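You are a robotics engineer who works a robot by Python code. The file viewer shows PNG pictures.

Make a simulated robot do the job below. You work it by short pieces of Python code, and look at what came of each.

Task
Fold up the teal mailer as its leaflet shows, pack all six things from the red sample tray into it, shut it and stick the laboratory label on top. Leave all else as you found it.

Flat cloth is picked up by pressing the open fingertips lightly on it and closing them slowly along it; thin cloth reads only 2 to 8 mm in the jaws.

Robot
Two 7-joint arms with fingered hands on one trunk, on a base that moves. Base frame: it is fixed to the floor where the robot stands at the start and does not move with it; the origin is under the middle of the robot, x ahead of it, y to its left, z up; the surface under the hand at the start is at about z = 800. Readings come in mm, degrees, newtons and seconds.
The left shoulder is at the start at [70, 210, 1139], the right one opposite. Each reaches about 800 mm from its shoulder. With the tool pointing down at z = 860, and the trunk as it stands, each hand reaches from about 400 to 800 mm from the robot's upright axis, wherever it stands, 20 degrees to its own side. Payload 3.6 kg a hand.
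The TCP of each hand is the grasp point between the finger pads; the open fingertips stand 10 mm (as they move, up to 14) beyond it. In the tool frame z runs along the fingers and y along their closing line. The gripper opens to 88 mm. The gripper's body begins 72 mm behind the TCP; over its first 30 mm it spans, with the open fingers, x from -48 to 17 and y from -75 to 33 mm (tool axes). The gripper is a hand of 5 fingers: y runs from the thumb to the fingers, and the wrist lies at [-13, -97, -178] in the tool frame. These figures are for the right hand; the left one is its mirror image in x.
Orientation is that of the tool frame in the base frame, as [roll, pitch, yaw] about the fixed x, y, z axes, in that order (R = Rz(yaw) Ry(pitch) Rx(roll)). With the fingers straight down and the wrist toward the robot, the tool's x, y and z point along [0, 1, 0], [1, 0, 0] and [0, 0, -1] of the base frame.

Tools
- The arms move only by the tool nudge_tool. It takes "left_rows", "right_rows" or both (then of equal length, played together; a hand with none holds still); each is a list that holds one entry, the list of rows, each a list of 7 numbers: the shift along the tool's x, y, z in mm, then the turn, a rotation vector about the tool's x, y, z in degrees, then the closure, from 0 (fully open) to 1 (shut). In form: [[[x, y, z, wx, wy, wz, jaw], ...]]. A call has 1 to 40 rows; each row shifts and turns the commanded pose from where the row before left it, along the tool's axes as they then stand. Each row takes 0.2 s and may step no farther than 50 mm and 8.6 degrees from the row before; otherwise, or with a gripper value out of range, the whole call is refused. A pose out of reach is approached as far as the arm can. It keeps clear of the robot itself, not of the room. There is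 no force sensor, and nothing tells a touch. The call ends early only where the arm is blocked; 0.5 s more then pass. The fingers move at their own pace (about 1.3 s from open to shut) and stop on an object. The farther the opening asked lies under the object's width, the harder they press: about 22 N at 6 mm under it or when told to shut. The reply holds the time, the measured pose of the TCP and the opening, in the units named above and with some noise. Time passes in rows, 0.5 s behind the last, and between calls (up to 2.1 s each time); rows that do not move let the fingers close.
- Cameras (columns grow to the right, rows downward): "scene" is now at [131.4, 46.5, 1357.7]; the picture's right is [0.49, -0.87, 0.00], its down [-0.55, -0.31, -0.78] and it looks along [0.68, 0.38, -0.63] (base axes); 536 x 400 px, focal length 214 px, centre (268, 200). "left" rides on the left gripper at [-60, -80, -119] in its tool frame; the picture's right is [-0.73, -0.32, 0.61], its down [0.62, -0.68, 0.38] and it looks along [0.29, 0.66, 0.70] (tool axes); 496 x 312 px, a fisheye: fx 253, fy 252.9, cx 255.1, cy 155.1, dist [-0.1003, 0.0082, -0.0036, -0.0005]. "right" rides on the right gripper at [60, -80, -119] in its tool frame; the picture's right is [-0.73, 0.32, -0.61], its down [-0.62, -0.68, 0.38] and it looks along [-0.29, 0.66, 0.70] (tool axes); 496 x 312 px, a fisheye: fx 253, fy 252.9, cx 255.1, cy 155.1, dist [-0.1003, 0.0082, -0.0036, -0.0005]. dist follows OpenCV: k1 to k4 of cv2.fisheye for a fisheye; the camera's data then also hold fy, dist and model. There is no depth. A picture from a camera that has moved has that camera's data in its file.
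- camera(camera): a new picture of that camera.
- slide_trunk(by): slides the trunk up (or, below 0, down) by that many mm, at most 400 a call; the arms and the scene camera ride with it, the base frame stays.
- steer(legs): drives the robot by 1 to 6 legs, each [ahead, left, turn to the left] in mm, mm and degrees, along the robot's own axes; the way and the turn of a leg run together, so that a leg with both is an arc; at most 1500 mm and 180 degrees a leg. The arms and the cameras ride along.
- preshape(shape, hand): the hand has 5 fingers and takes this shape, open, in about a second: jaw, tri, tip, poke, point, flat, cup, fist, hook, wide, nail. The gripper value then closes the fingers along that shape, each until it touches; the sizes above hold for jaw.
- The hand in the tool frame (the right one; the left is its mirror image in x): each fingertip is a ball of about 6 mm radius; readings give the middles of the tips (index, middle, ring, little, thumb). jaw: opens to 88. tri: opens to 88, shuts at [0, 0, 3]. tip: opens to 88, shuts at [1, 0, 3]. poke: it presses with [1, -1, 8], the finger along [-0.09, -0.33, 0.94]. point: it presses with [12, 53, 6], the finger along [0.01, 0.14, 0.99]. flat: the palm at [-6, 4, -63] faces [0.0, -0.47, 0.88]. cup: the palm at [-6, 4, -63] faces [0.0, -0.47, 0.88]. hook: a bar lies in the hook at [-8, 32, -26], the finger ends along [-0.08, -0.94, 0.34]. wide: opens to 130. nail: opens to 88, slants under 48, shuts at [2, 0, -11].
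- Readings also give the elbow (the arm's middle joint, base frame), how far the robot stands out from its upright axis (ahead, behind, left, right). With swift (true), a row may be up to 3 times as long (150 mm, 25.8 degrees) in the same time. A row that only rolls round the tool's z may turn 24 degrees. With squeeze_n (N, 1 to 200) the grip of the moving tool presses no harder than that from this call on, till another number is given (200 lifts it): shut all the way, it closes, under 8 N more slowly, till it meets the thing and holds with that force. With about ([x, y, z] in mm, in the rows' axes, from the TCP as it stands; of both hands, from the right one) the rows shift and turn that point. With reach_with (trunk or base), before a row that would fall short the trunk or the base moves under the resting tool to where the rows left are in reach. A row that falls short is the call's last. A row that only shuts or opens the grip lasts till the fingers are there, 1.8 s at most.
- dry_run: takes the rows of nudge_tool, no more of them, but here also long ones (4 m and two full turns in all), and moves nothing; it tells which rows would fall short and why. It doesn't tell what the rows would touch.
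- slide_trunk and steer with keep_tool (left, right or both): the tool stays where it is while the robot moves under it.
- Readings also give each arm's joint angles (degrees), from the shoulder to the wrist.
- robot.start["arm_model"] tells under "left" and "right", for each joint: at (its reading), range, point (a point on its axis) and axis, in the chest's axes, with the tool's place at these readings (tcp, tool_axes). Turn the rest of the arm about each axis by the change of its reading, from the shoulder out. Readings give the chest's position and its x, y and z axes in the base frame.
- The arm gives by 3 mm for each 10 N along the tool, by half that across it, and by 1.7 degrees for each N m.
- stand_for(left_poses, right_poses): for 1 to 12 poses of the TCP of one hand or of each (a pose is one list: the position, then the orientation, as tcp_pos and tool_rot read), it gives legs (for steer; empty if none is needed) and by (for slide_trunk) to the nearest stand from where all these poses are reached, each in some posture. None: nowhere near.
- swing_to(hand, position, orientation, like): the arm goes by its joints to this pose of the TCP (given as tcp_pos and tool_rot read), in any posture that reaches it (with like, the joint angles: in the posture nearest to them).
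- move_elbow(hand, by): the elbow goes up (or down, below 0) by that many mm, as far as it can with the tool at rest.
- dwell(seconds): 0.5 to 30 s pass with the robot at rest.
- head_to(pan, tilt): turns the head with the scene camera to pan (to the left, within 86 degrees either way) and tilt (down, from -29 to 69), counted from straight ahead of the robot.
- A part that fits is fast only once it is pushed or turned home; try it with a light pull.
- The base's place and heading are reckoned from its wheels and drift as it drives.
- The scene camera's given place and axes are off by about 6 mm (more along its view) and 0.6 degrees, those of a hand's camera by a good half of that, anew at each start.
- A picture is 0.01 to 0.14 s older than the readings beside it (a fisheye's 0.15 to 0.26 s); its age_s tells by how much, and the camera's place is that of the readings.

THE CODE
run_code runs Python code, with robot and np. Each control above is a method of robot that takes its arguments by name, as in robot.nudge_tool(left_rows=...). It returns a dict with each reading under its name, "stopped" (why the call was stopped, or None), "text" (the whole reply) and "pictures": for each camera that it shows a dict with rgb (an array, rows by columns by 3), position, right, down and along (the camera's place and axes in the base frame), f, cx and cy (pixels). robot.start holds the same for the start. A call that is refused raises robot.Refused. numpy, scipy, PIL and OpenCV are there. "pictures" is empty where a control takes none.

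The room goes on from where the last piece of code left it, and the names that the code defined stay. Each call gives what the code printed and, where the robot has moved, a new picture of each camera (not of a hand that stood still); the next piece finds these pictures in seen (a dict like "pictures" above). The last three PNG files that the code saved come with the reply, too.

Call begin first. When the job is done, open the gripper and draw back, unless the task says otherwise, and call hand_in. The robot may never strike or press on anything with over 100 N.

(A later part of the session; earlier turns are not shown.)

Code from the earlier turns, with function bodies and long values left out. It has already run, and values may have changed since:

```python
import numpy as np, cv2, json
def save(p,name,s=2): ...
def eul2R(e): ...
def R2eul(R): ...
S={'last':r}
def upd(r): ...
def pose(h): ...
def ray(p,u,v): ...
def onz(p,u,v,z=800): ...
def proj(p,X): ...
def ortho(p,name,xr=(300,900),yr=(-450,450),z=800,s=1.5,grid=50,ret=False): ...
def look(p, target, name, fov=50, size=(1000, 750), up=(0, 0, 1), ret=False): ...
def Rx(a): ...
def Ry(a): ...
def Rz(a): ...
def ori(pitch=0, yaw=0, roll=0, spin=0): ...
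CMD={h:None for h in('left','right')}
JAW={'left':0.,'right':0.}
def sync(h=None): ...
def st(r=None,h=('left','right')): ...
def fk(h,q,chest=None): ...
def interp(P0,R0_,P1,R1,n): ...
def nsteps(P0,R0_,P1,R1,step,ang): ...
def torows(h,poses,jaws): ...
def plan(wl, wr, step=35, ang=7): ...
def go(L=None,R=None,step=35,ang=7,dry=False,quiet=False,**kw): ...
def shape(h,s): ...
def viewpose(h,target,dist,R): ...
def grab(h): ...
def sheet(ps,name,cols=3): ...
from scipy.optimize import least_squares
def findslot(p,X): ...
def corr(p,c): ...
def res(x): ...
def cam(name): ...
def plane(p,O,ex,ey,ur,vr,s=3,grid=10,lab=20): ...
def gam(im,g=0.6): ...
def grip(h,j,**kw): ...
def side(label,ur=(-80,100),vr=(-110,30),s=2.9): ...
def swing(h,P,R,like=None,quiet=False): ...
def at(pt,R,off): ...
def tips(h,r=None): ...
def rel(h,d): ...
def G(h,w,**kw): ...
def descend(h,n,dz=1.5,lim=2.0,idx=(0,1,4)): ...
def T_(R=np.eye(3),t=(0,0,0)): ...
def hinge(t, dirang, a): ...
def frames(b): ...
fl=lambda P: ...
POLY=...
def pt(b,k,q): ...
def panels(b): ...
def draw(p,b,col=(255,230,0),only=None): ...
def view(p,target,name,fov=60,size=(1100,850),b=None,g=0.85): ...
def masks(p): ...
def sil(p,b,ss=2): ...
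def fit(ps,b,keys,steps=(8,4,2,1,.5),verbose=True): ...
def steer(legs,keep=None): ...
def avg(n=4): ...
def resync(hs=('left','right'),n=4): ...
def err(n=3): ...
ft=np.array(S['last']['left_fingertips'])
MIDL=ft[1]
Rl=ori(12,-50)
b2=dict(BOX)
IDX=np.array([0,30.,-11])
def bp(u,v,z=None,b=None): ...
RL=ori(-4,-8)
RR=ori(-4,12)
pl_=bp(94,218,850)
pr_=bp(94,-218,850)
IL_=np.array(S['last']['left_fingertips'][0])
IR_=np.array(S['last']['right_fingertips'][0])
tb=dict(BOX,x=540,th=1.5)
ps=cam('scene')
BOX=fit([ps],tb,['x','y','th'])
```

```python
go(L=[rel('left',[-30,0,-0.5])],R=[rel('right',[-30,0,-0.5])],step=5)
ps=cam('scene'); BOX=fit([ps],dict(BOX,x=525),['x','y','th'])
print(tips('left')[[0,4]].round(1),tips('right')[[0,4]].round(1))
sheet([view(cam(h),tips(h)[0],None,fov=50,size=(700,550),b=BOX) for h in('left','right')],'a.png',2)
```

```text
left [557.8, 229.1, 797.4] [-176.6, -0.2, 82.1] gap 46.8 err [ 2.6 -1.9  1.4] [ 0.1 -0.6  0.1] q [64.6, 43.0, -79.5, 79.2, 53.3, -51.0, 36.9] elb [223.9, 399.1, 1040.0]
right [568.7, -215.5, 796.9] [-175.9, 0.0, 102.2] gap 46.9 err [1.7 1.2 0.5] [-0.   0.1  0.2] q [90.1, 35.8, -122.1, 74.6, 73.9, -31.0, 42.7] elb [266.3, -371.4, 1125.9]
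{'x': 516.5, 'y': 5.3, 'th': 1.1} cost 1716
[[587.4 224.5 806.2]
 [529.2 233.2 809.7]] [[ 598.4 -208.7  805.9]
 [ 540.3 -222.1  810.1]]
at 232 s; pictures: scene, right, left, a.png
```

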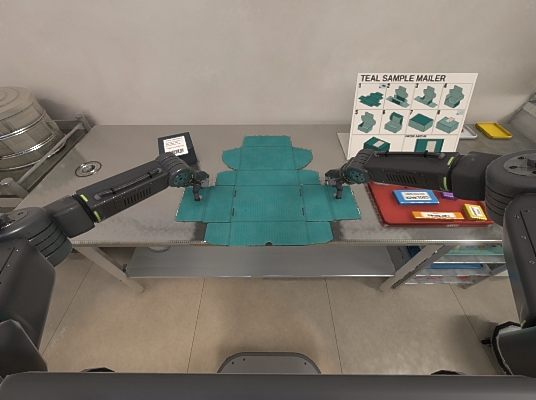

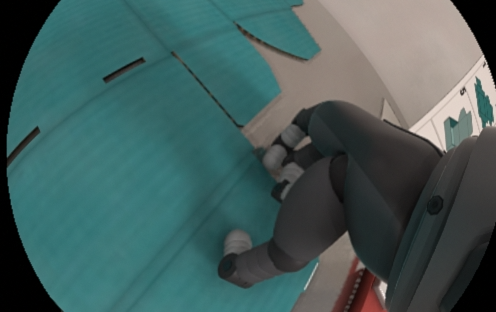

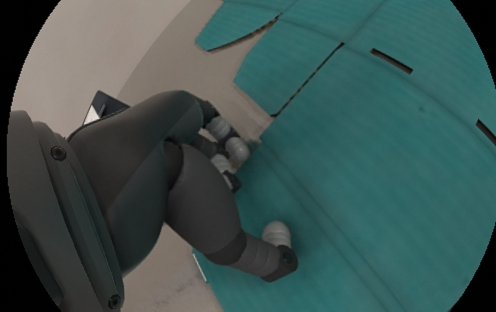

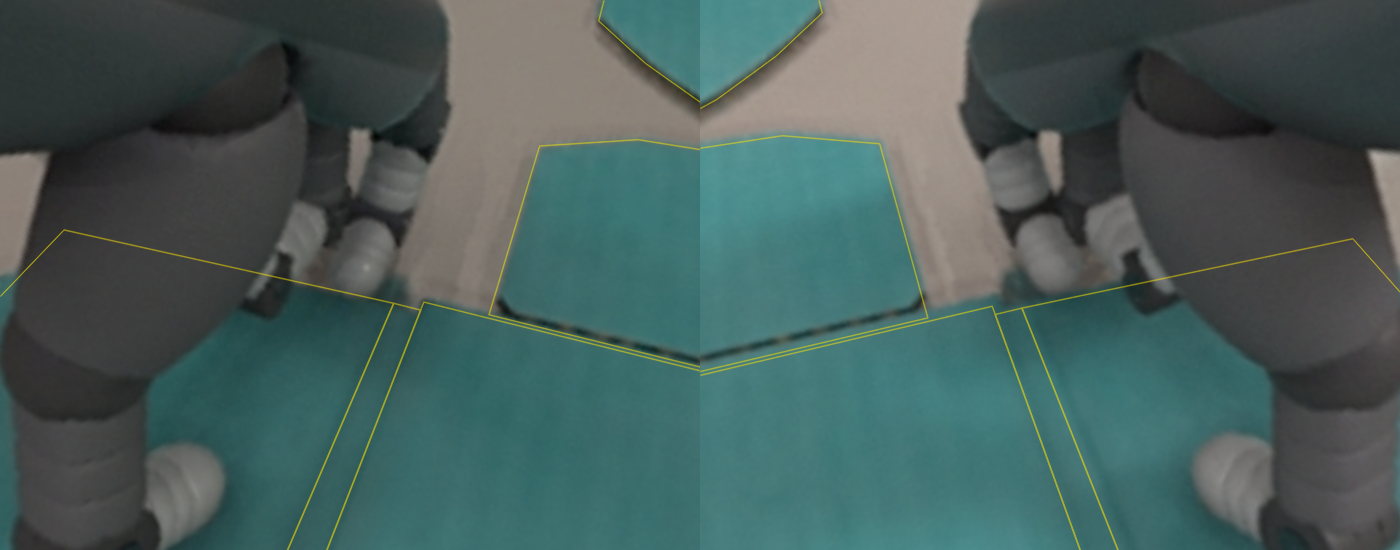

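```python
go(L=[rel('left',[-101,0,0])],R=[rel('right',[-103,0,0])],step=7)
go(L=[rel('left',[4,0,0]),rel('left',[6,0,70])],R=[rel('right',[4,0,0]),rel('right',[6,0,70])],step=15)
ps=cam('scene'); BOX=fit([ps],dict(BOX,x=415),['x','y','th'])
view(ps,[450,0,800],'a.png',fov=70,b=BOX)
```

```text
left [457.0, 229.3, 798.4] [-176.6, -0.3, 82.1] gap 45.7 err [ 2.8 -1.7  2.4] [ 0.2 -0.6  0.1] q [57.3, 57.1, -78.6, 106.6, 41.8, -56.1, 52.2] elb [166.4, 450.2, 1047.3]
right [466.6, -214.7, 796.9] [-176.5, -0.1, 102.1] gap 46.5 err [2.6 2.  0.5] [ 0.2 -0.5  0.1] q [90.7, 50.7, -121.4, 103.7, 46.6, -39.8, 66.6] elb [216.8, -431.3, 1131.5]
left [459.9, 229.0, 865.4] [-176.4, -0.1, 82.0] gap 46.7 err [-0.3 -2.  -0.6] [ 0.  -0.4 -0. ] q [65.5, 59.7, -76.8, 111.1, 50.9, -63.2, 49.2] elb [167.7, 460.4, 1077.2]
right [470.2, -215.8, 865.0] [-176.1, 0.1, 102.0] gap 46.5 err [ 0.2  0.9 -1.4] [-0.1 -0.1  0. ] q [101.8, 52.8, -122.6, 108.1, 58.4, -44.0, 59.7] elb [202.9, -439.9, 1170.5]
{'x': 415.5, 'y': 5.3, 'th': 1.4} cost 1766
at 238 s; pictures: scene, right, left, a.png
```

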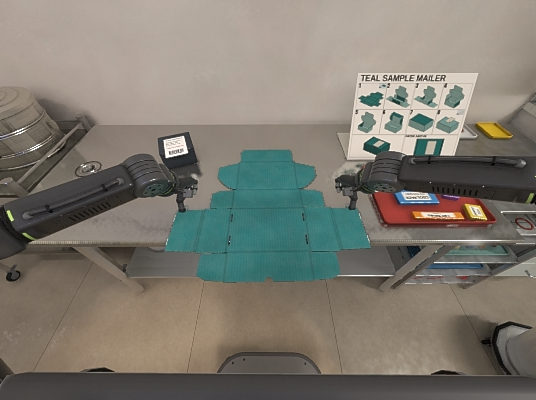

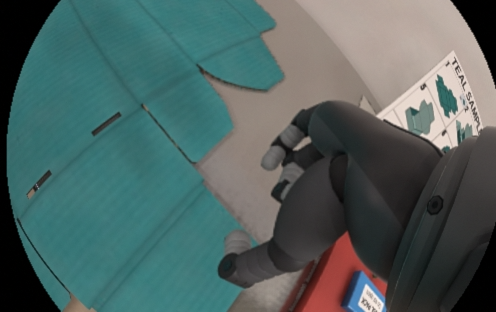

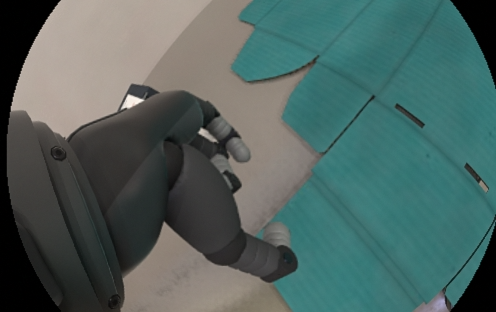

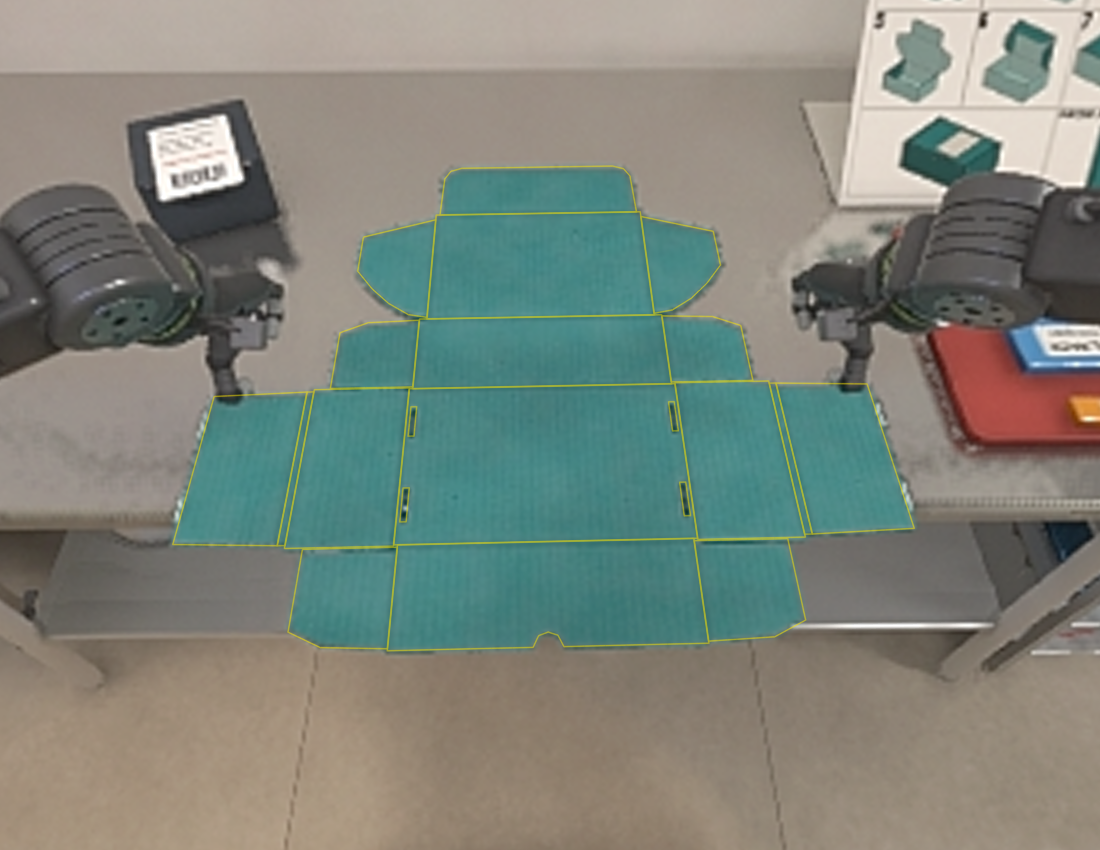

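```python
SH={'left':'nail','right':'nail'}
def shape(h,s,j=0):
    r=upd(robot.preshape(shape=s,hand=h)); JAW[h]=0.; SH[h]=s
    if j: grip(h,j)
    r=upd(robot.dwell(seconds=0.8)); print(h,s,r[h+'_fingertips'],r.get('stopped')); return r
def handmodel(s,j=0):
    C=[]  # (name,[points],radius)
    C.append(('wrist',[(-13,-52,-120),(-13,-70,-143)],36)); C.append(('wrist2',[(-33,-97,-178),(7,-97,-178)],48))
    C.append(('cam',[(62,-84,-124),(68,-98,-138)],22)); C.append(('camarm',[(50,-90,-135),(10,-65,-125)],10))
    for x in(3,-13,-32): C.append(('palm',[(x,-42,-98),(x,20,-71)],14))
    mcp=[(5,24,-68),(-9,26,-68),(-23,24,-70),(-36,20,-74)]
    def curl(i):
        x=mcp[i][0]; dz=[0,0,-4,-12][i]; return ('curl%d'%i,[mcp[i],(x,22,-27+dz),(x,0,-28+dz),(x,-7,-47)],7)
    if s in('jaw','tri','tip'):
        y=6+44*(1-j); pip=np.interp(j,[0,.6,1],[50,40,26]); pz=np.interp(j,[0,.6,1],[-36,-30,-28])
        for i in range(4):
            x=mcp[i][0]; dz=[0,0,-3,-15][i]
            if (s=='tip' and i>0) or (s=='tri' and i>1): C.append(curl(i)); continue
            C.append(('f%d'%i,[mcp[i],(x,pip,pz+dz/2),(x,y+1+5*j,-12+dz),(x,y,3+dz)],6.5))
        C.append(('thb',[(0,-26,-75),(0,np.interp(j,[0,.6,1],[-38,-34,-22]),-42)],12)); C.append(('th',[(0,np.interp(j,[0,.6,1],[-38,-34,-22]),-42),(0,-y-5*j,-12),(0,-y,2)],7))
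    elif s=='point':
        C.append(('f0',[(8,24,-68),(10,47,-34),(11,53,-12),(11,53,0)],6.5)); C+=[curl(i) for i in(1,2,3)]
        C.append(('thb',[(5,-16,-75),(10,-12,-42)],12)); C.append(('th',[(10,-12,-40),(14,10,-20),(15,27,-23)],7))
    elif s=='poke':
        C.append(('f0',[(5,24,-68),(4,20,-28),(3,7,-10),(2,0,2)],6.5)); C+=[curl(i) for i in(1,2,3)]
        C.append(('thb',[(0,-24,-75),(3,-34,-42)],12)); C.append(('th',[(3,-36,-40),(5,-18,-20),(5,-3,-34)],7))
    elif s=='flat':
        for i,t in enumerate([(10,81,-21),(-9,88,-15),(-27,82,-20),(-46,64,-30)]): C.append(('f%d'%i,[mcp[i],t],6.5))
        C.append(('thb',[(10,-12,-76),(20,8,-60)],12)); C.append(('th',[(20,8,-60),(34,48,-40)],7))
    elif s=='nail':
        y=6+44*(1-j)
        C.append(('f0',[(3,24,-68),(1,y+20,-34),(0,y+15,-17),(0,y,-11)],6.5)); C+=[curl(i) for i in(1,2,3)]
        C.append(('thb',[(0,-26,-75),(0,-38,-44)],12)); C.append(('th',[(0,-38,-42),(0,-y-17,-17),(0,-y,-11)],7))
    elif s=='fist':
        C+=[curl(i) for i in range(4)]; C.append(('thb',[(5,-16,-75),(10,-14,-42)],12)); C.append(('th',[(10,-14,-40),(15,2,-18),(17,16,-16)],7))
    return C
def spheres(h,P,R,s=None,j=None):
    out=[];nm=[]
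    for n,pts,r in handmodel(s or SH[h],JAW[h] if j is None else j):
        pts=np.array(pts,float)
        if h=='left': pts[:,0]*=-1
        for a,b in zip(pts[:-1],pts[1:]):
            for q in np.linspace(a,b,max(2,int(np.linalg.norm(b-a)/(0.8*r))+2)): out.append([*(P+R@q),r]); nm.append(n)
    return np.array(out),nm
def paneldist(X,T,poly):
    L=(X-T[:3,3])@T[:3,:3]; c=np.array(poly,np.float32)
    d2=np.array([max(0,-cv2.pointPolygonTest(c,(float(a),float(b)),True)) for a,b in L[:,:2]])
    return np.hypot(d2,L[:,2])
def clear(h,w,b=None,s=None,j=None,lim=12,other=None,pr=True):
    b=b or BOX; Sp,nm=spheres(h,np.array(w[0],float),w[1],s,j); F=frames(b); res=[]
    for k in POLY:
        d=paneldist(Sp[:,:3],F[k],POLY[k])-Sp[:,3]-0.8
        for n in set(nm):
            m=min(d[i] for i in range(len(nm)) if nm[i]==n)
            if m<lim: res.append((round(m,1),k,n))
    dx=np.maximum(367-Sp[:,0],0); dz=np.maximum(np.maximum(Sp[:,2]-800,765-Sp[:,2]),0); d=np.hypot(dx,dz)-Sp[:,3]; i=d.argmin()
    if d[i]<lim: res.append((round(d[i],1),'table',nm[i]))
    o='left' if h=='right' else 'right'
    ow=other or CMD[o]; So,no=spheres(o,np.array(ow[0],float),ow[1])
    D=np.linalg.norm(Sp[:,None,:3]-So[None,:,:3],axis=2)-Sp[:,None,3]-So[None,:,3]; i,k=np.unravel_index(D.argmin(),D.shape)
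    if D[i,k]<25: res.append((round(D[i,k],1),'other:'+no[k],nm[i]))
    res.sort()
    if pr: print([(float(a),b_,c) for a,b_,c in res[:7]])
    return res
steer([[-80,0,0]])
shape('left','jaw'); shape('right','point')
RH=ori(1.2,-80)
swing('left',bp(25,40,880),RH,like=[70,26,-80,68,98,-52,-44])
G('left',[(bp(25,40,818),RH)],step=20); G('left',[(bp(25,40,809),RH)],step=3); print(err(2)); print(tips('left').round(1))
ps=cam('scene'); BOX=fit([ps],BOX,['x','y','th'])
PT={'right':np.array([11,53,0.]),'left':np.array([-11,53,0.])}
Rr=ori(55,25)
for a in(0,20,45,70,90,110,125):
    b=dict(BOX,F=a); w=at(pt(b,'F',(66,40,-7.5)),Rr,PT['right']); print(a,w[0].round(),end=' '); clear('right',w,b)
```

```text
base [-148.6, 2.2, -0.2] None
left [380.1, 230.8, 865.6] [-176.3, -0.1, 82.0] gap 46.7 err [0. 0. 0.] [0. 0. 0.] q [65.4, 59.7, -76.8, 111.1, 50.9, -63.2, 49.2] elb [88.1, 461.6, 1076.0]
right [390.1, -215.7, 864.7] [-176.1, 0.1, 102.0] gap 46.5 err [0. 0. 0.] [0. 0. 0.] q [101.7, 52.8, -122.6, 108.0, 58.4, -43.9, 59.7] elb [122.7, -442.4, 1170.7]
left jaw [[-4.7, 48.1, 3.5], [9.2, 49.7, 3.1], [22.9, 49.9, -0.1], [36.0, 46.7, -14.7], [-0.2, -49.4, 1.0]] None
right point [[11.4, 52.1, -0.1], [-7.7, -6.2, -47.6], [-21.6, -8.4, -51.9], [-31.6, -8.8, -55.4], [14.9, 26.5, -22.9]] None
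left [440.3, 45.2, 880.6] [179.0, 0.1, 9.8] gap 82.0 err [ 0.7 -0.7  0.6] [ 0.2  0.1 -0.2] q [74.3, 27.1, -78.8, 70.9, 101.2, -59.9, -44.7] elb [198.9, 324.4, 1070.1]
left [439.7, 43.9, 819.5] [178.9, 0.0, 9.8] gap 82.0 err [ 0.1 -2.   1.5] [ 0.1  0.  -0.2] q [69.3, 24.9, -80.6, 65.9, 101.1, -55.1, -50.2] elb [196.2, 312.1, 1040.4]
left [439.9, 45.4, 811.2] [178.7, -0.1, 10.1] gap 81.9 err [ 0.3 -0.5  2.2] [-0.1 -0.1  0.1] q [68.2, 24.6, -80.3, 65.0, 101.0, -54.5, -51.3] elb [192.0, 312.3, 1039.6]
{'left': array([ 0.8, -0.2,  1.8]), 'right': array([-1.2,  0.6, -0.2])}
[[ 4.442e+02 -2.500e+00  8.085e+02]
 [ 4.575e+02 -1.600e+00  8.086e+02]
 [ 4.717e+02  6.000e-01  8.122e+02]
 [ 4.844e+02  5.700e+00  8.281e+02]
 [ 4.316e+02  9.430e+01  8.086e+02]]
{'x': 414.0, 'y': 5.8, 'th': 1.1} cost 2142
0 [249. -60. 750.] [(-6.7, 'F', 'f0'), (6.0, 'F', 'curl3'), (9.1, 'F', 'curl2'), (11.1, 'FR', 'curl3')]
20 [251. -60. 773.] [(-3.3, 'F', 'f0')]
45 [263. -59. 799.] [(0.2, 'F', 'f0')]
70 [286. -59. 817.] [(0.2, 'F', 'f0')]
90 [308. -59. 824.] [(0.2, 'F', 'f0')]
110 [331. -58. 822.] [(0.2, 'F', 'f0')]
125 [347. -58. 816.] [(0.2, 'F', 'f0')]
at 251 s; pictures: scene, right, left
```

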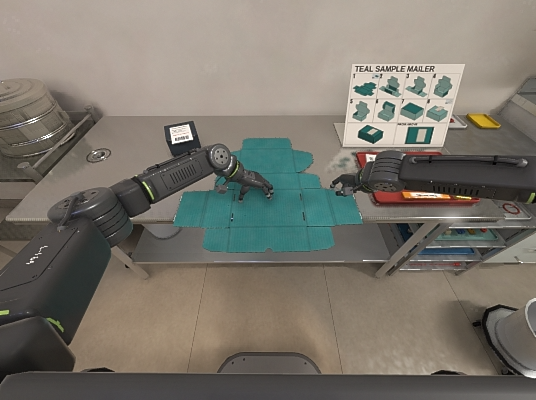

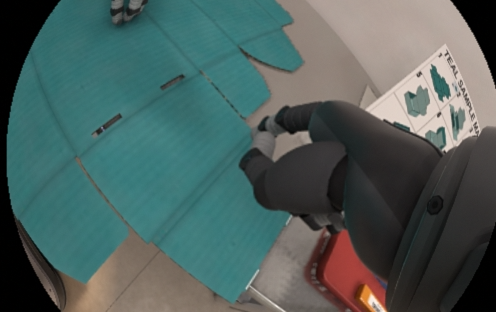

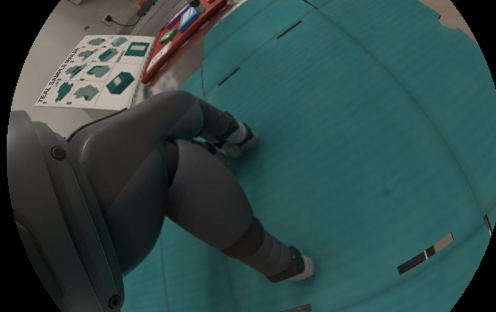

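```python
np.set_printoptions(suppress=True,precision=1,linewidth=200)
w1=at([300,-190,930],ori(30,25),PT['right']); w2=at([225,-60,880],Rr,PT['right']); w3=at([225,-40,776],Rr,PT['right'])
r=go(R=[w1,w2,w3],dry=True)
for w in(w1,w2,w3): clear('right',w)
```

```text
15 rows: every row is in reach
right fingertips at the last pose, as now bent (base frame): [[224.0, -40.0, 776.0], [166.0, -88.0, 756.0], [168.0, -102.0, 756.0], [169.0, -113.0, 759.0], [192.0, -51.0, 768.0]]
[]
[]
[]
at 251 s; pictures: scene, left
```

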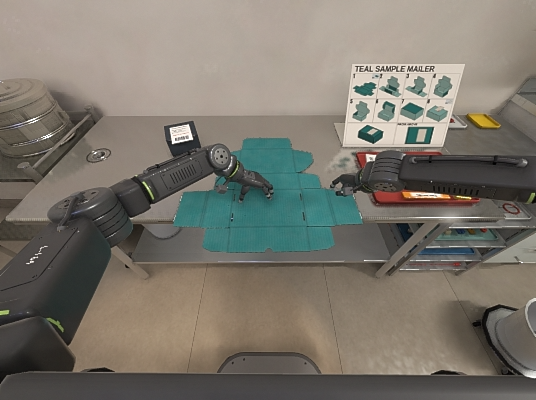

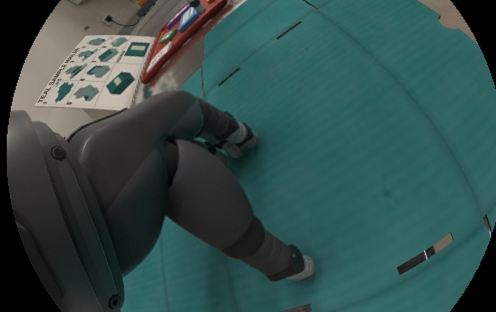

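```python
go(R=[w1,w2,w3],step=25,ang=5)
def arc(h,k,q,angs,R,off,b=None,key=None):
    b=b or BOX; key=key or k
    return [at(pt(dict(b,**{key:a}),k,q),R(a) if callable(R) else R,off) for a in angs]
go(R=[at([272,-38,776],Rr,PT['right'])]+arc('right','F',(66,40,-7.5),[0,10,20,30,45],Rr,PT['right']),step=8)
def show(b=None,target=None,cams=('scene','left','right'),fov=(55,80,80),size=(800,620),name='a.png',wire=True):
    b=b or BOX; ims=[]; global PS; PS={}
    for c,f in zip(cams,fov):
        p=cam(c); PS[c]=p
        t=target if target is not None else pt(b,'base',(0,0,40))
        if c!='scene' and target is None:
            P,R=pose(c); t=np.array(p['position'])+R@np.array([0.0,0.5,0.87])*200
        ims.append(view(p,t,None,fov=f,size=size,b=b if wire else None))
    sheet(ims,name,2 if len(ims)>1 else 1)
show(dict(BOX,F=45))
```

```text
right [201.6, -61.5, 732.7] [125.0, -0.2, 115.3] gap 0.1 err [-0.5  1.3  0.1] [0.2 0.1 0.3] q [22.8, 43.6, -100.2, 106.5, -87.5, -68.1, 122.0] elb [6.1, -404.7, 919.9]
right [261.6, -60.6, 800.1] [124.9, -0.1, 115.3] gap 80.7 err [-1.8 -1.2  1.1] [ 0.1 -0.   0.3] q [31.0, 47.6, -94.7, 116.6, -75.4, -60.3, 114.7] elb [36.0, -418.3, 944.7]
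at 263 s; pictures: scene, right, left, a.png
```

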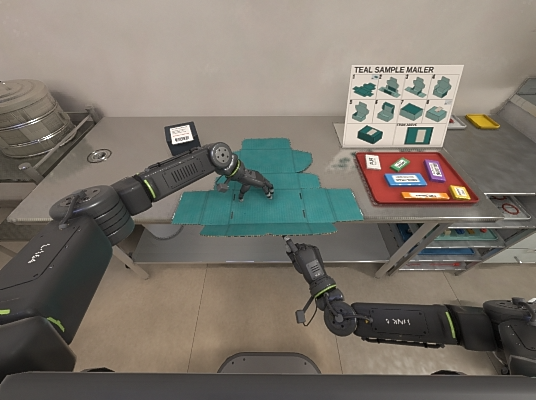

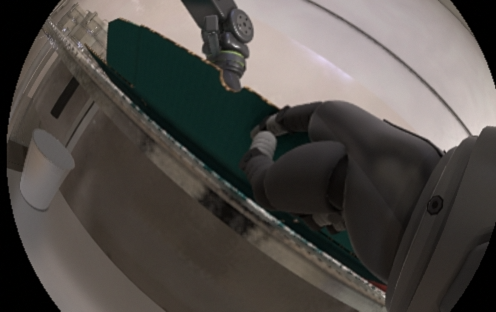

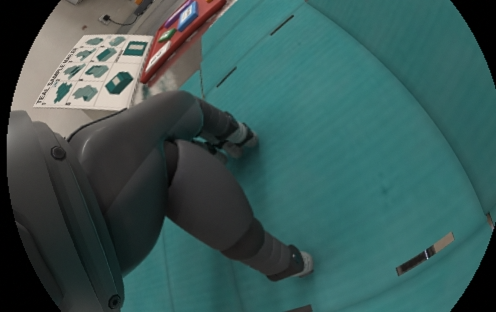

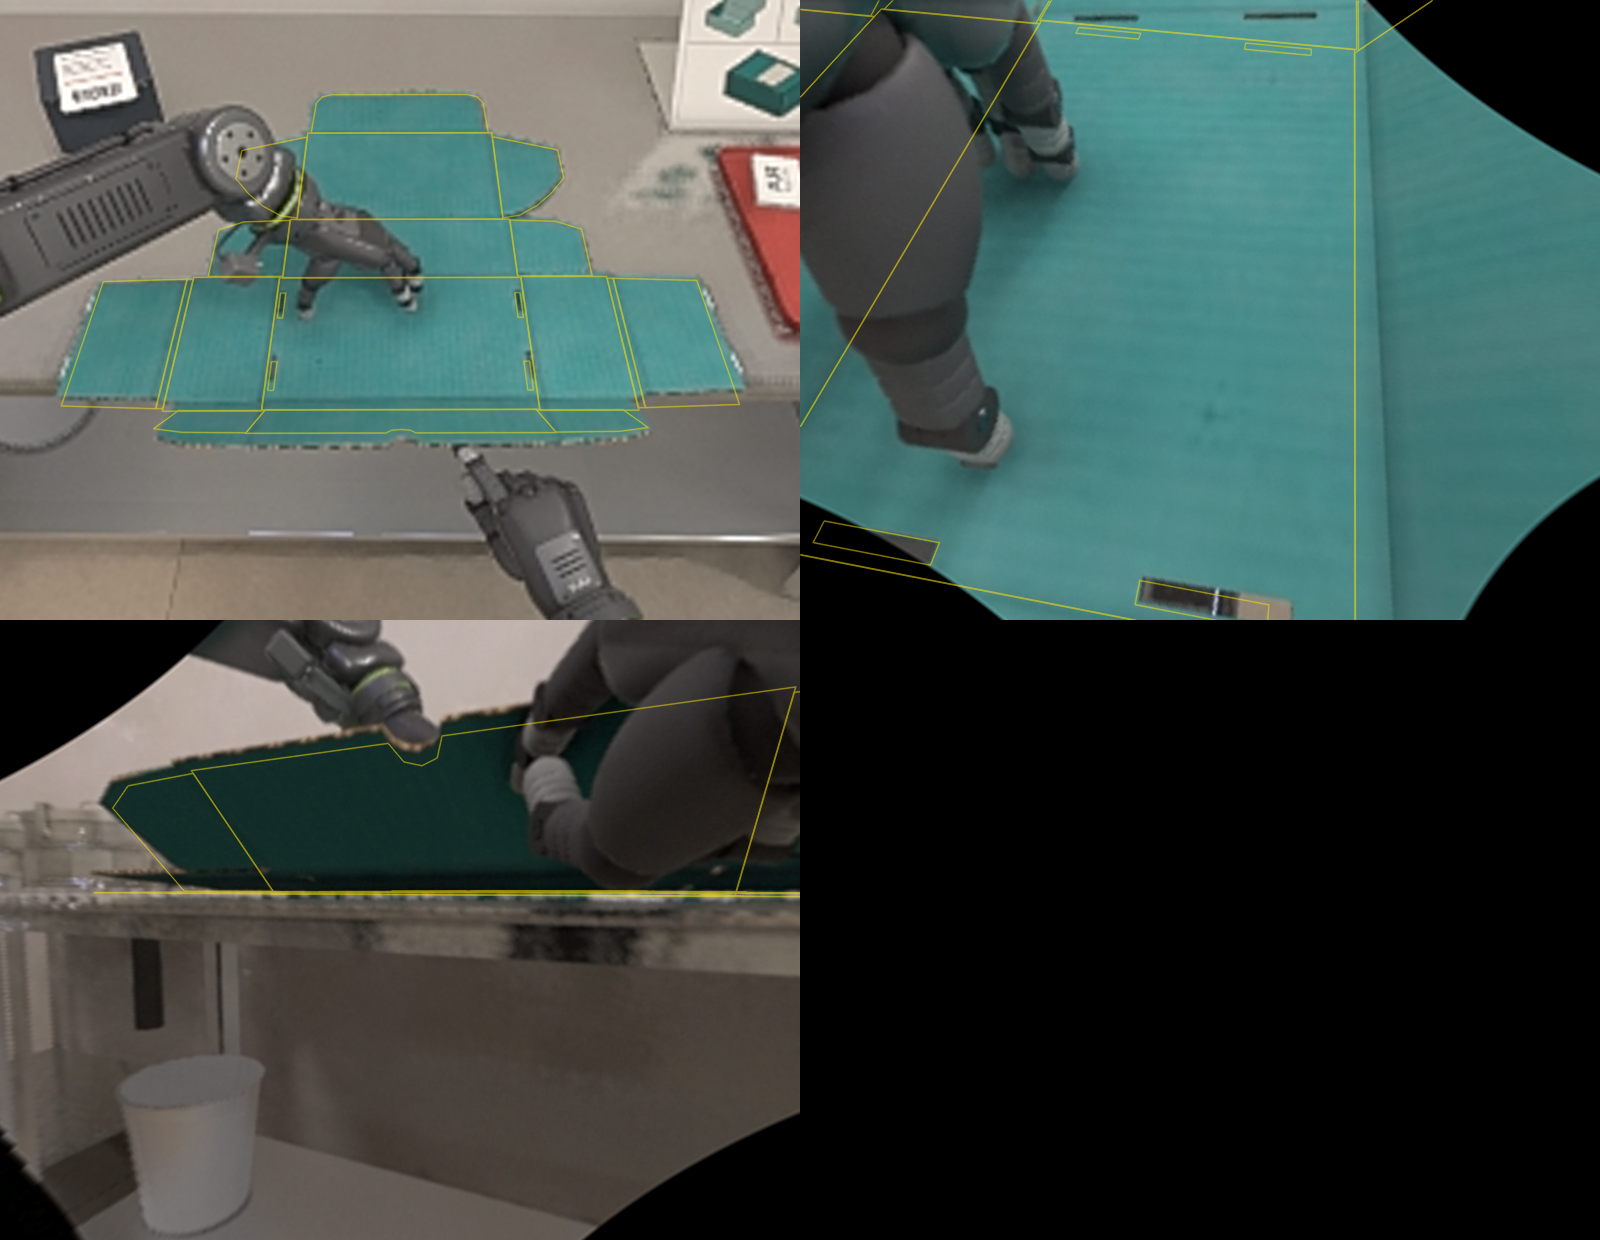

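```python
G('left',[rel('left',[0,0,-1.5])])
go(R=arc('right','F',(66,40,-7.5),[55,65,75,90],Rr,PT['right']),step=8)
show(dict(BOX,F=90))
b=fit([PS['scene'],PS['right']],dict(BOX,F=88),['x','y','th','F','pitch'])
```

```text
left [439.2, 45.2, 814.9] [179.3, -0.1, 9.8] gap 75.3 err [-0.4 -0.7  7.4] [ 0.5 -0.  -0.2] q [68.6, 24.0, -80.5, 64.2, 100.8, -55.0, -51.2] elb [195.0, 310.2, 1041.1]
right [307.2, -57.5, 825.8] [124.8, 0.0, 115.5] gap 0.3 err [-0.6  1.   2.2] [ 0.1 -0.2  0.5] q [35.5, 47.4, -90.5, 116.2, -68.6, -55.0, 113.1] elb [55.9, -415.9, 956.3]
{'x': 414.0, 'y': 4.3, 'th': 2.6, 'F': 90.5, 'pitch': 0.3} cost 3029
at 269 s; pictures: scene, right, left, a.png
```

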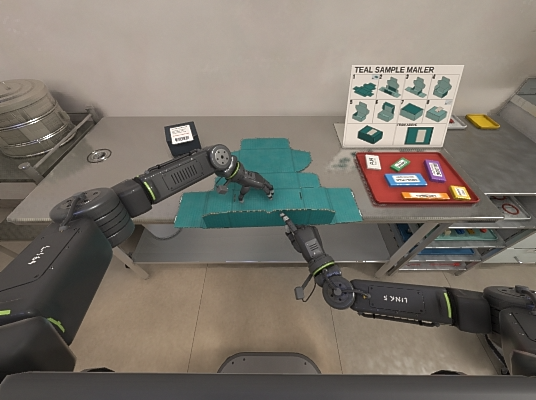

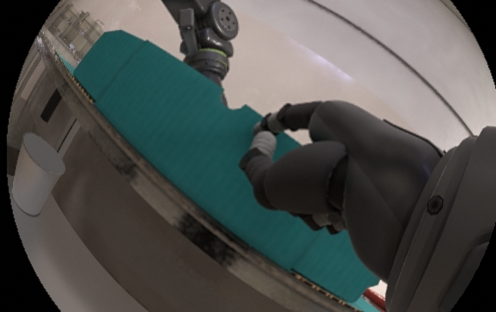

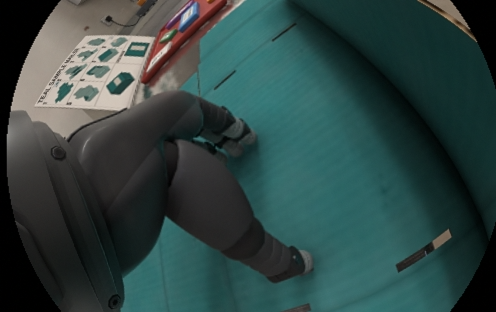

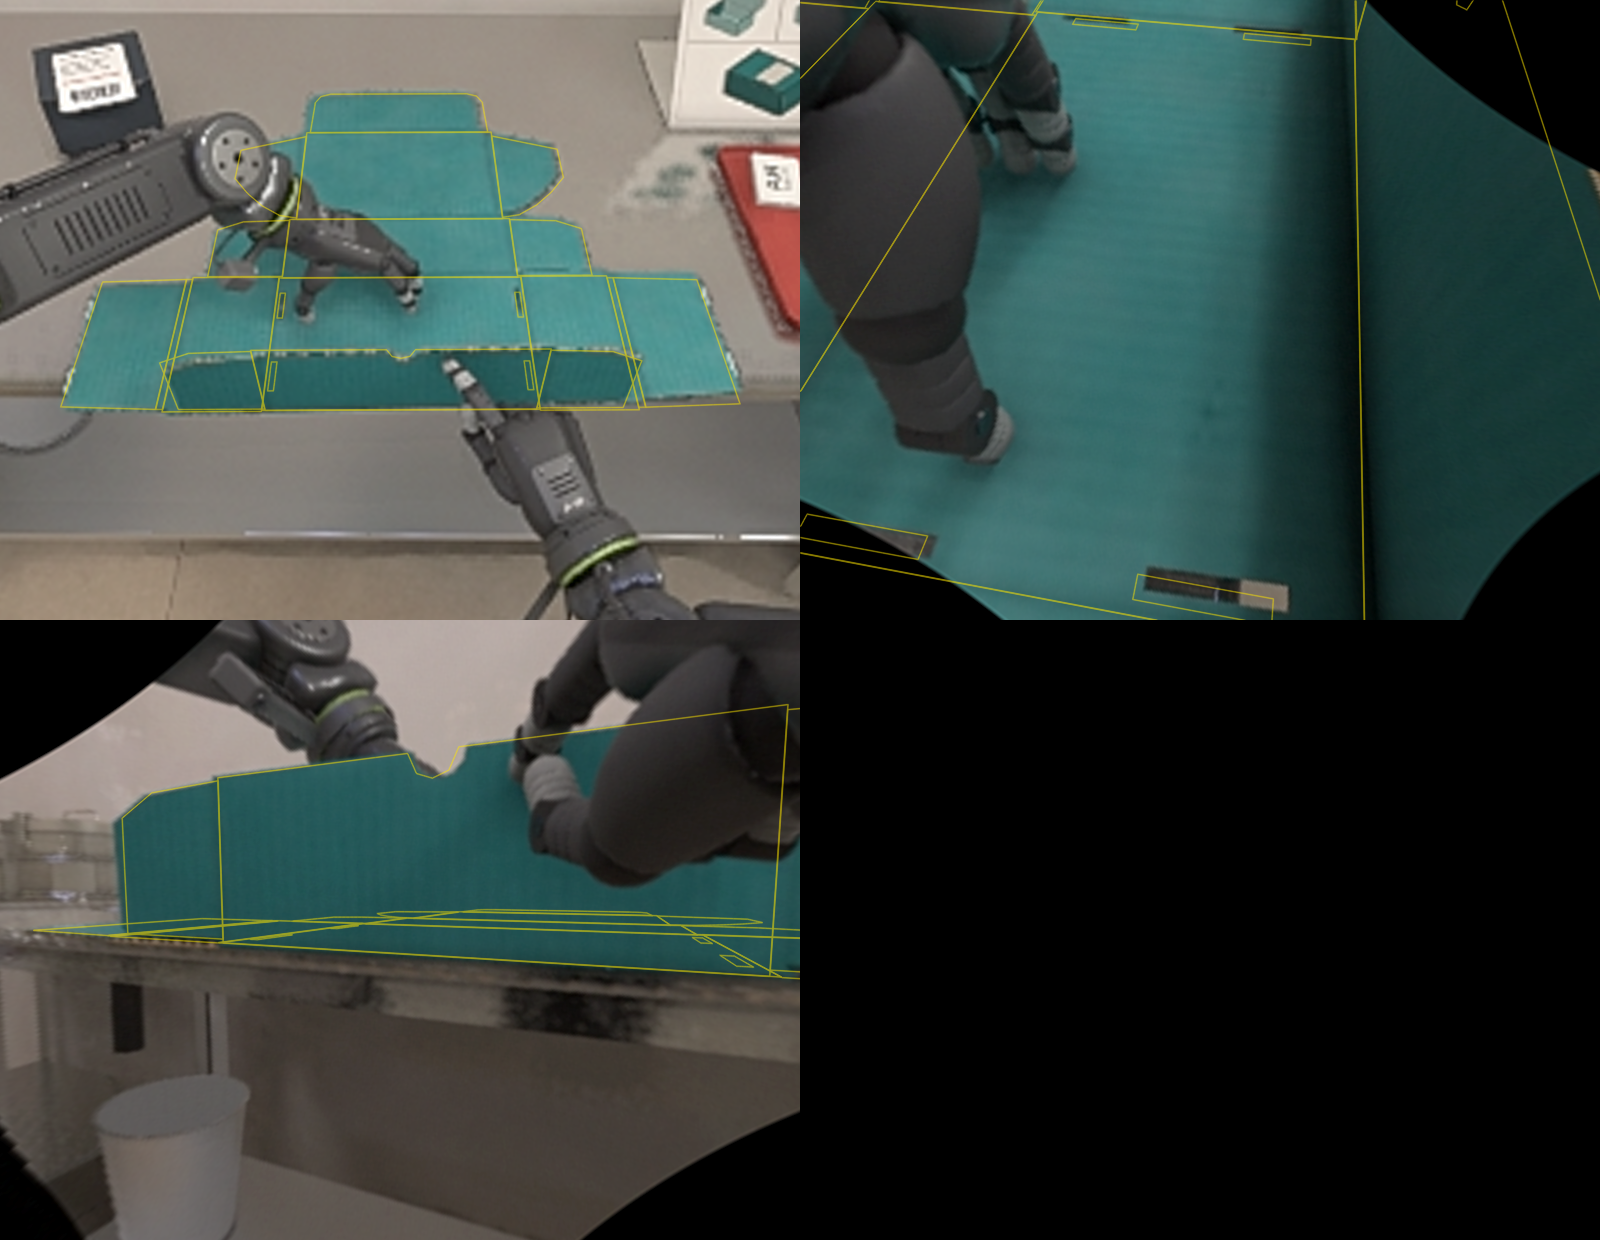

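```python
BOX.update(x=414,y=4.8,th=2.0)
go(R=arc('right','F',(66,40,-7.5),[75,60],Rr,PT['right'])+[at([250,-40,850],Rr,PT['right'])],step=8)
show(dict(BOX,F=70))
b=fit([PS['scene'],PS['right']],dict(BOX,F=70),['F','x','y','th'])
upd(robot.dwell(seconds=5))
b=fit([cam('scene'),cam('right')],b,['F'])
```

```text
right [226.6, -61.3, 806.8] [124.8, -0.1, 115.1] gap 0.3 err [-0.5  1.5  0.2] [ 0.2 -0.1  0.1] q [27.0, 49.6, -95.4, 121.8, -77.9, -63.0, 111.3] elb [18.7, -423.7, 944.4]
{'F': 56.5, 'x': 421, 'y': 4.8, 'th': 2.3} cost 3233
{'F': 56.5} cost 3342
at 283 s; pictures: scene, right, a.png
```

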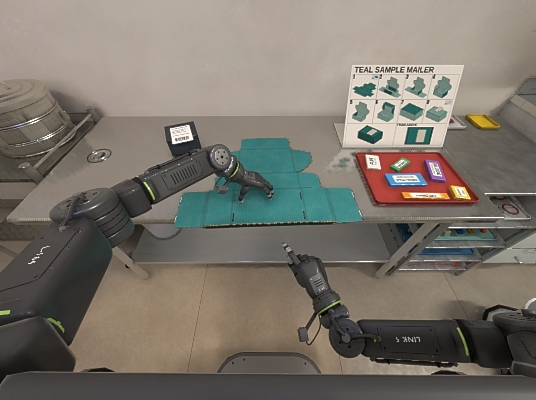

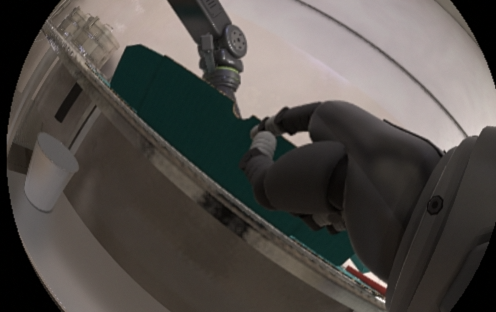

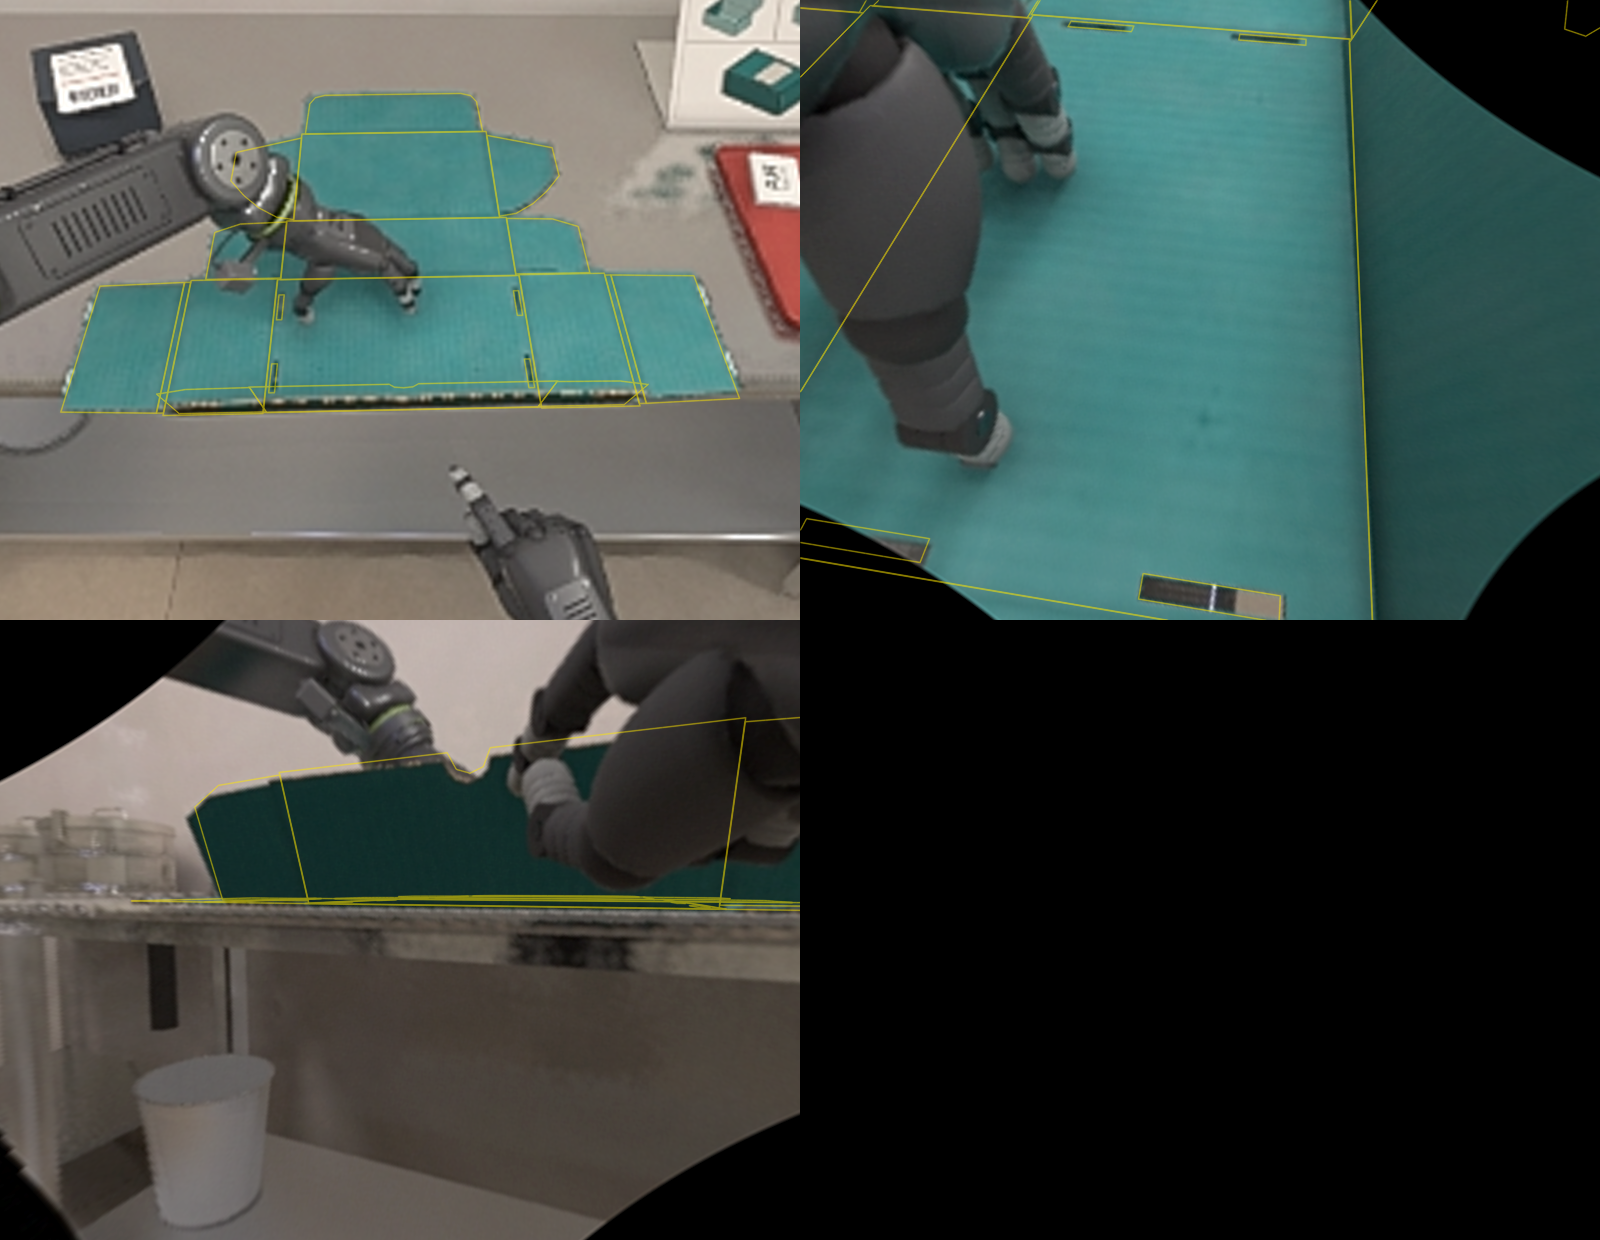

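```python
clear('left',CMD['left'],dict(BOX,F=125),lim=25)
go(R=arc('right','F',(66,40,-7.5),[55,70,85,100,110,120],Rr,PT['right']),step=8)
upd(robot.dwell(seconds=1))
ps=cam('scene'); b=fit([ps],dict(BOX,F=118),['F','x','y','th']); im1=view(ps,pt(BOX,'base',(0,0,40)),None,fov=45,size=(800,620),b=b)
go(R=arc('right','F',(66,40,-7.5),[105,90,75],Rr,PT['right'])+[at([270,-40,880],Rr,PT['right'])],step=8)
ps=cam('scene'); b=fit([ps],dict(b,F=88),['F','x','y','th']); im2=view(ps,pt(BOX,'base',(0,0,40)),None,fov=45,size=(800,620),b=b)
sheet([im1,im2,view(cam('right'),pt(b,'F',(40,-40,0)),None,fov=90,size=(800,620),b=b),view(cam('left'),pt(b,'base',(-30,0,0)),None,fov=90,size=(800,620),b=b)],'a.png',2)
```

```text
[(-4.3, 'base', 'th'), (-2.8, 'base', 'f0'), (-2.8, 'base', 'f1'), (-2.5, 'table', 'th'), (0.2, 'base', 'f2'), (12.2, 'base', 'f3'), (13.4, 'B', 'f3')]
right [341.3, -59.0, 818.2] [124.6, -0.1, 115.4] gap 0.3 err [-1.2  0.7 -0.3] [ 0.3 -0.3  0.4] q [38.2, 45.1, -89.3, 109.9, -68.0, -51.7, 116.9] elb [67.8, -407.2, 954.5]
{'F': 118, 'x': 420, 'y': 3.3, 'th': 3.7} cost 2181
right [245.8, -62.2, 835.4] [124.9, -0.2, 115.3] gap 80.5 err [-1.3  0.6 -1.2] [ 0.2 -0.   0.3] q [31.3, 51.3, -94.3, 126.0, -71.9, -61.4, 108.2] elb [30.7, -431.4, 959.8]
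{'F': 88, 'x': 420, 'y': 3.3, 'th': 3.7} cost 2305
at 297 s; pictures: scene, right, a.png
```

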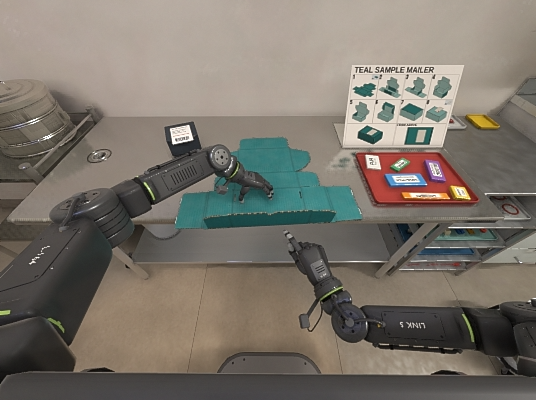

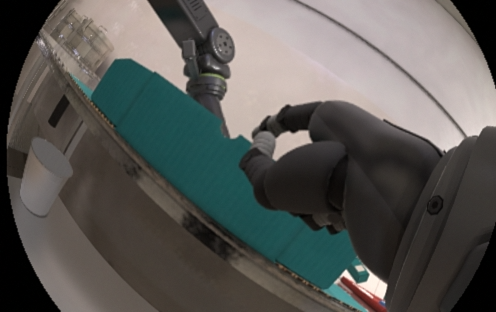

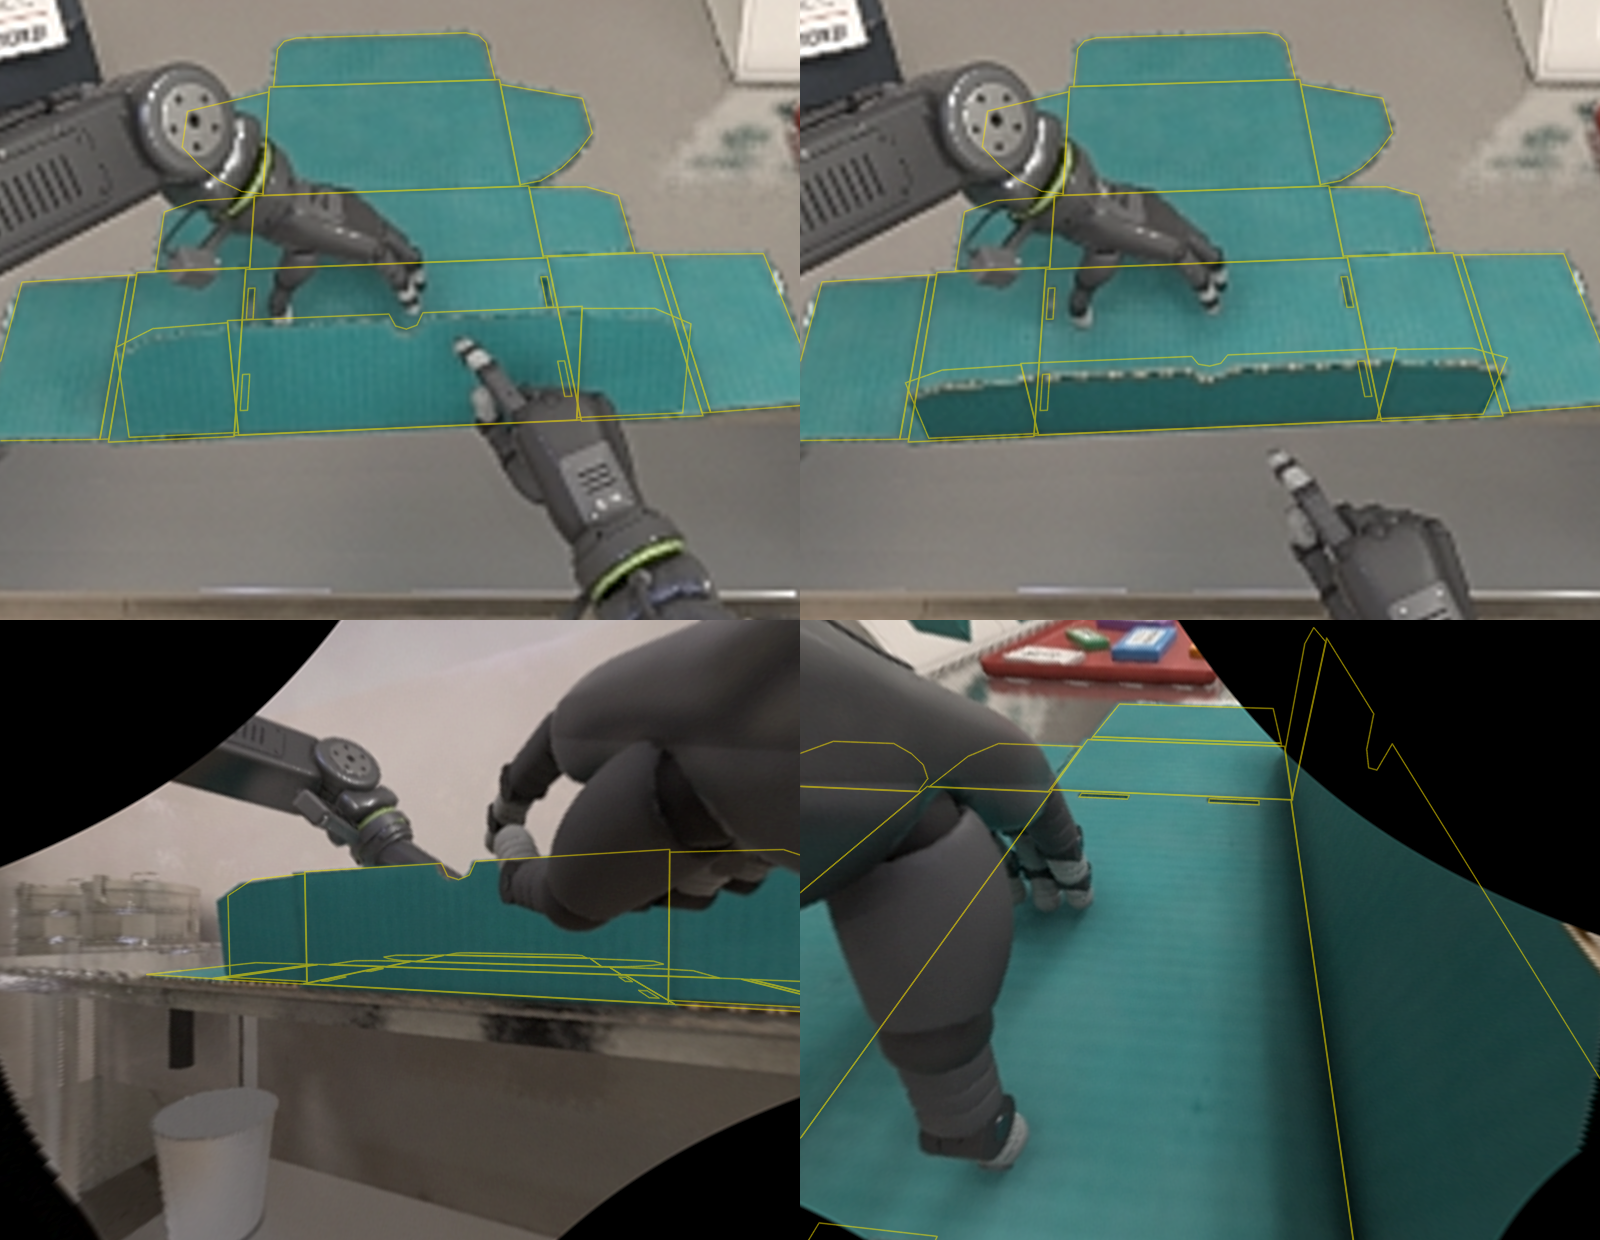

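```python
BOX.update(x=420,y=3.3,th=3.6,F=81)
def solve(b,keys,obs,pr=True):
    b=dict(b)
    def res(x):
        bb=dict(b,**dict(zip(keys,x))); return np.concatenate([proj(p,pt(bb,k,q))-np.array(uv) for p,k,q,uv in obs]+[(x-np.array([b[k] for k in keys]))*0.01])
    s=least_squares(res,[float(b[k]) for k in keys]); b.update(dict(zip(keys,[float(v) for v in s.x])))
    if pr: print({k:round(b[k],1) for k in keys},'res',s.fun[:2*len(obs)].round(1))
    return b
Q=(66,-22,-7.5)
go(R=arc('right','F',Q,[72,85,100,110,118,126],Rr,PT['right']),step=8)
upd(robot.dwell(seconds=1))
ps=cam('scene'); b=fit([ps],dict(BOX,F=126),['x','y','th']); im1=view(ps,pt(BOX,'base',(0,0,40)),None,fov=45,size=(800,620),b=b)
go(R=arc('right','F',Q,[110,95,80],Rr,PT['right'])+[at([270,-20,880],Rr,PT['right'])],step=8)
ps=cam('scene'); b=fit([ps],dict(b,F=88),['x','y','th']); im2=view(ps,pt(BOX,'base',(0,0,40)),None,fov=45,size=(800,620),b=b)
sheet([im1,im2],'a.png',2)
```

```text
right [350.7, -0.2, 815.9] [124.7, 0.0, 115.3] gap 80.5 err [-1.3  0.1  0.5] [ 0.1 -0.3  0.3] q [38.6, 34.7, -89.0, 104.6, -63.7, -53.2, 110.5] elb [88.1, -362.7, 932.6]
{'x': 420, 'y': 3.3, 'th': 3.6} cost 2177
right [246.2, -42.6, 835.9] [124.9, -0.1, 115.1] gap 80.4 err [-0.9  0.2 -0.7] [ 0.1 -0.   0.1] q [30.8, 47.4, -93.9, 124.8, -70.4, -62.2, 105.2] elb [34.1, -418.1, 943.8]
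{'x': 420, 'y': 3.3, 'th': 3.6} cost 2241
at 310 s; pictures: scene, right, a.png
```

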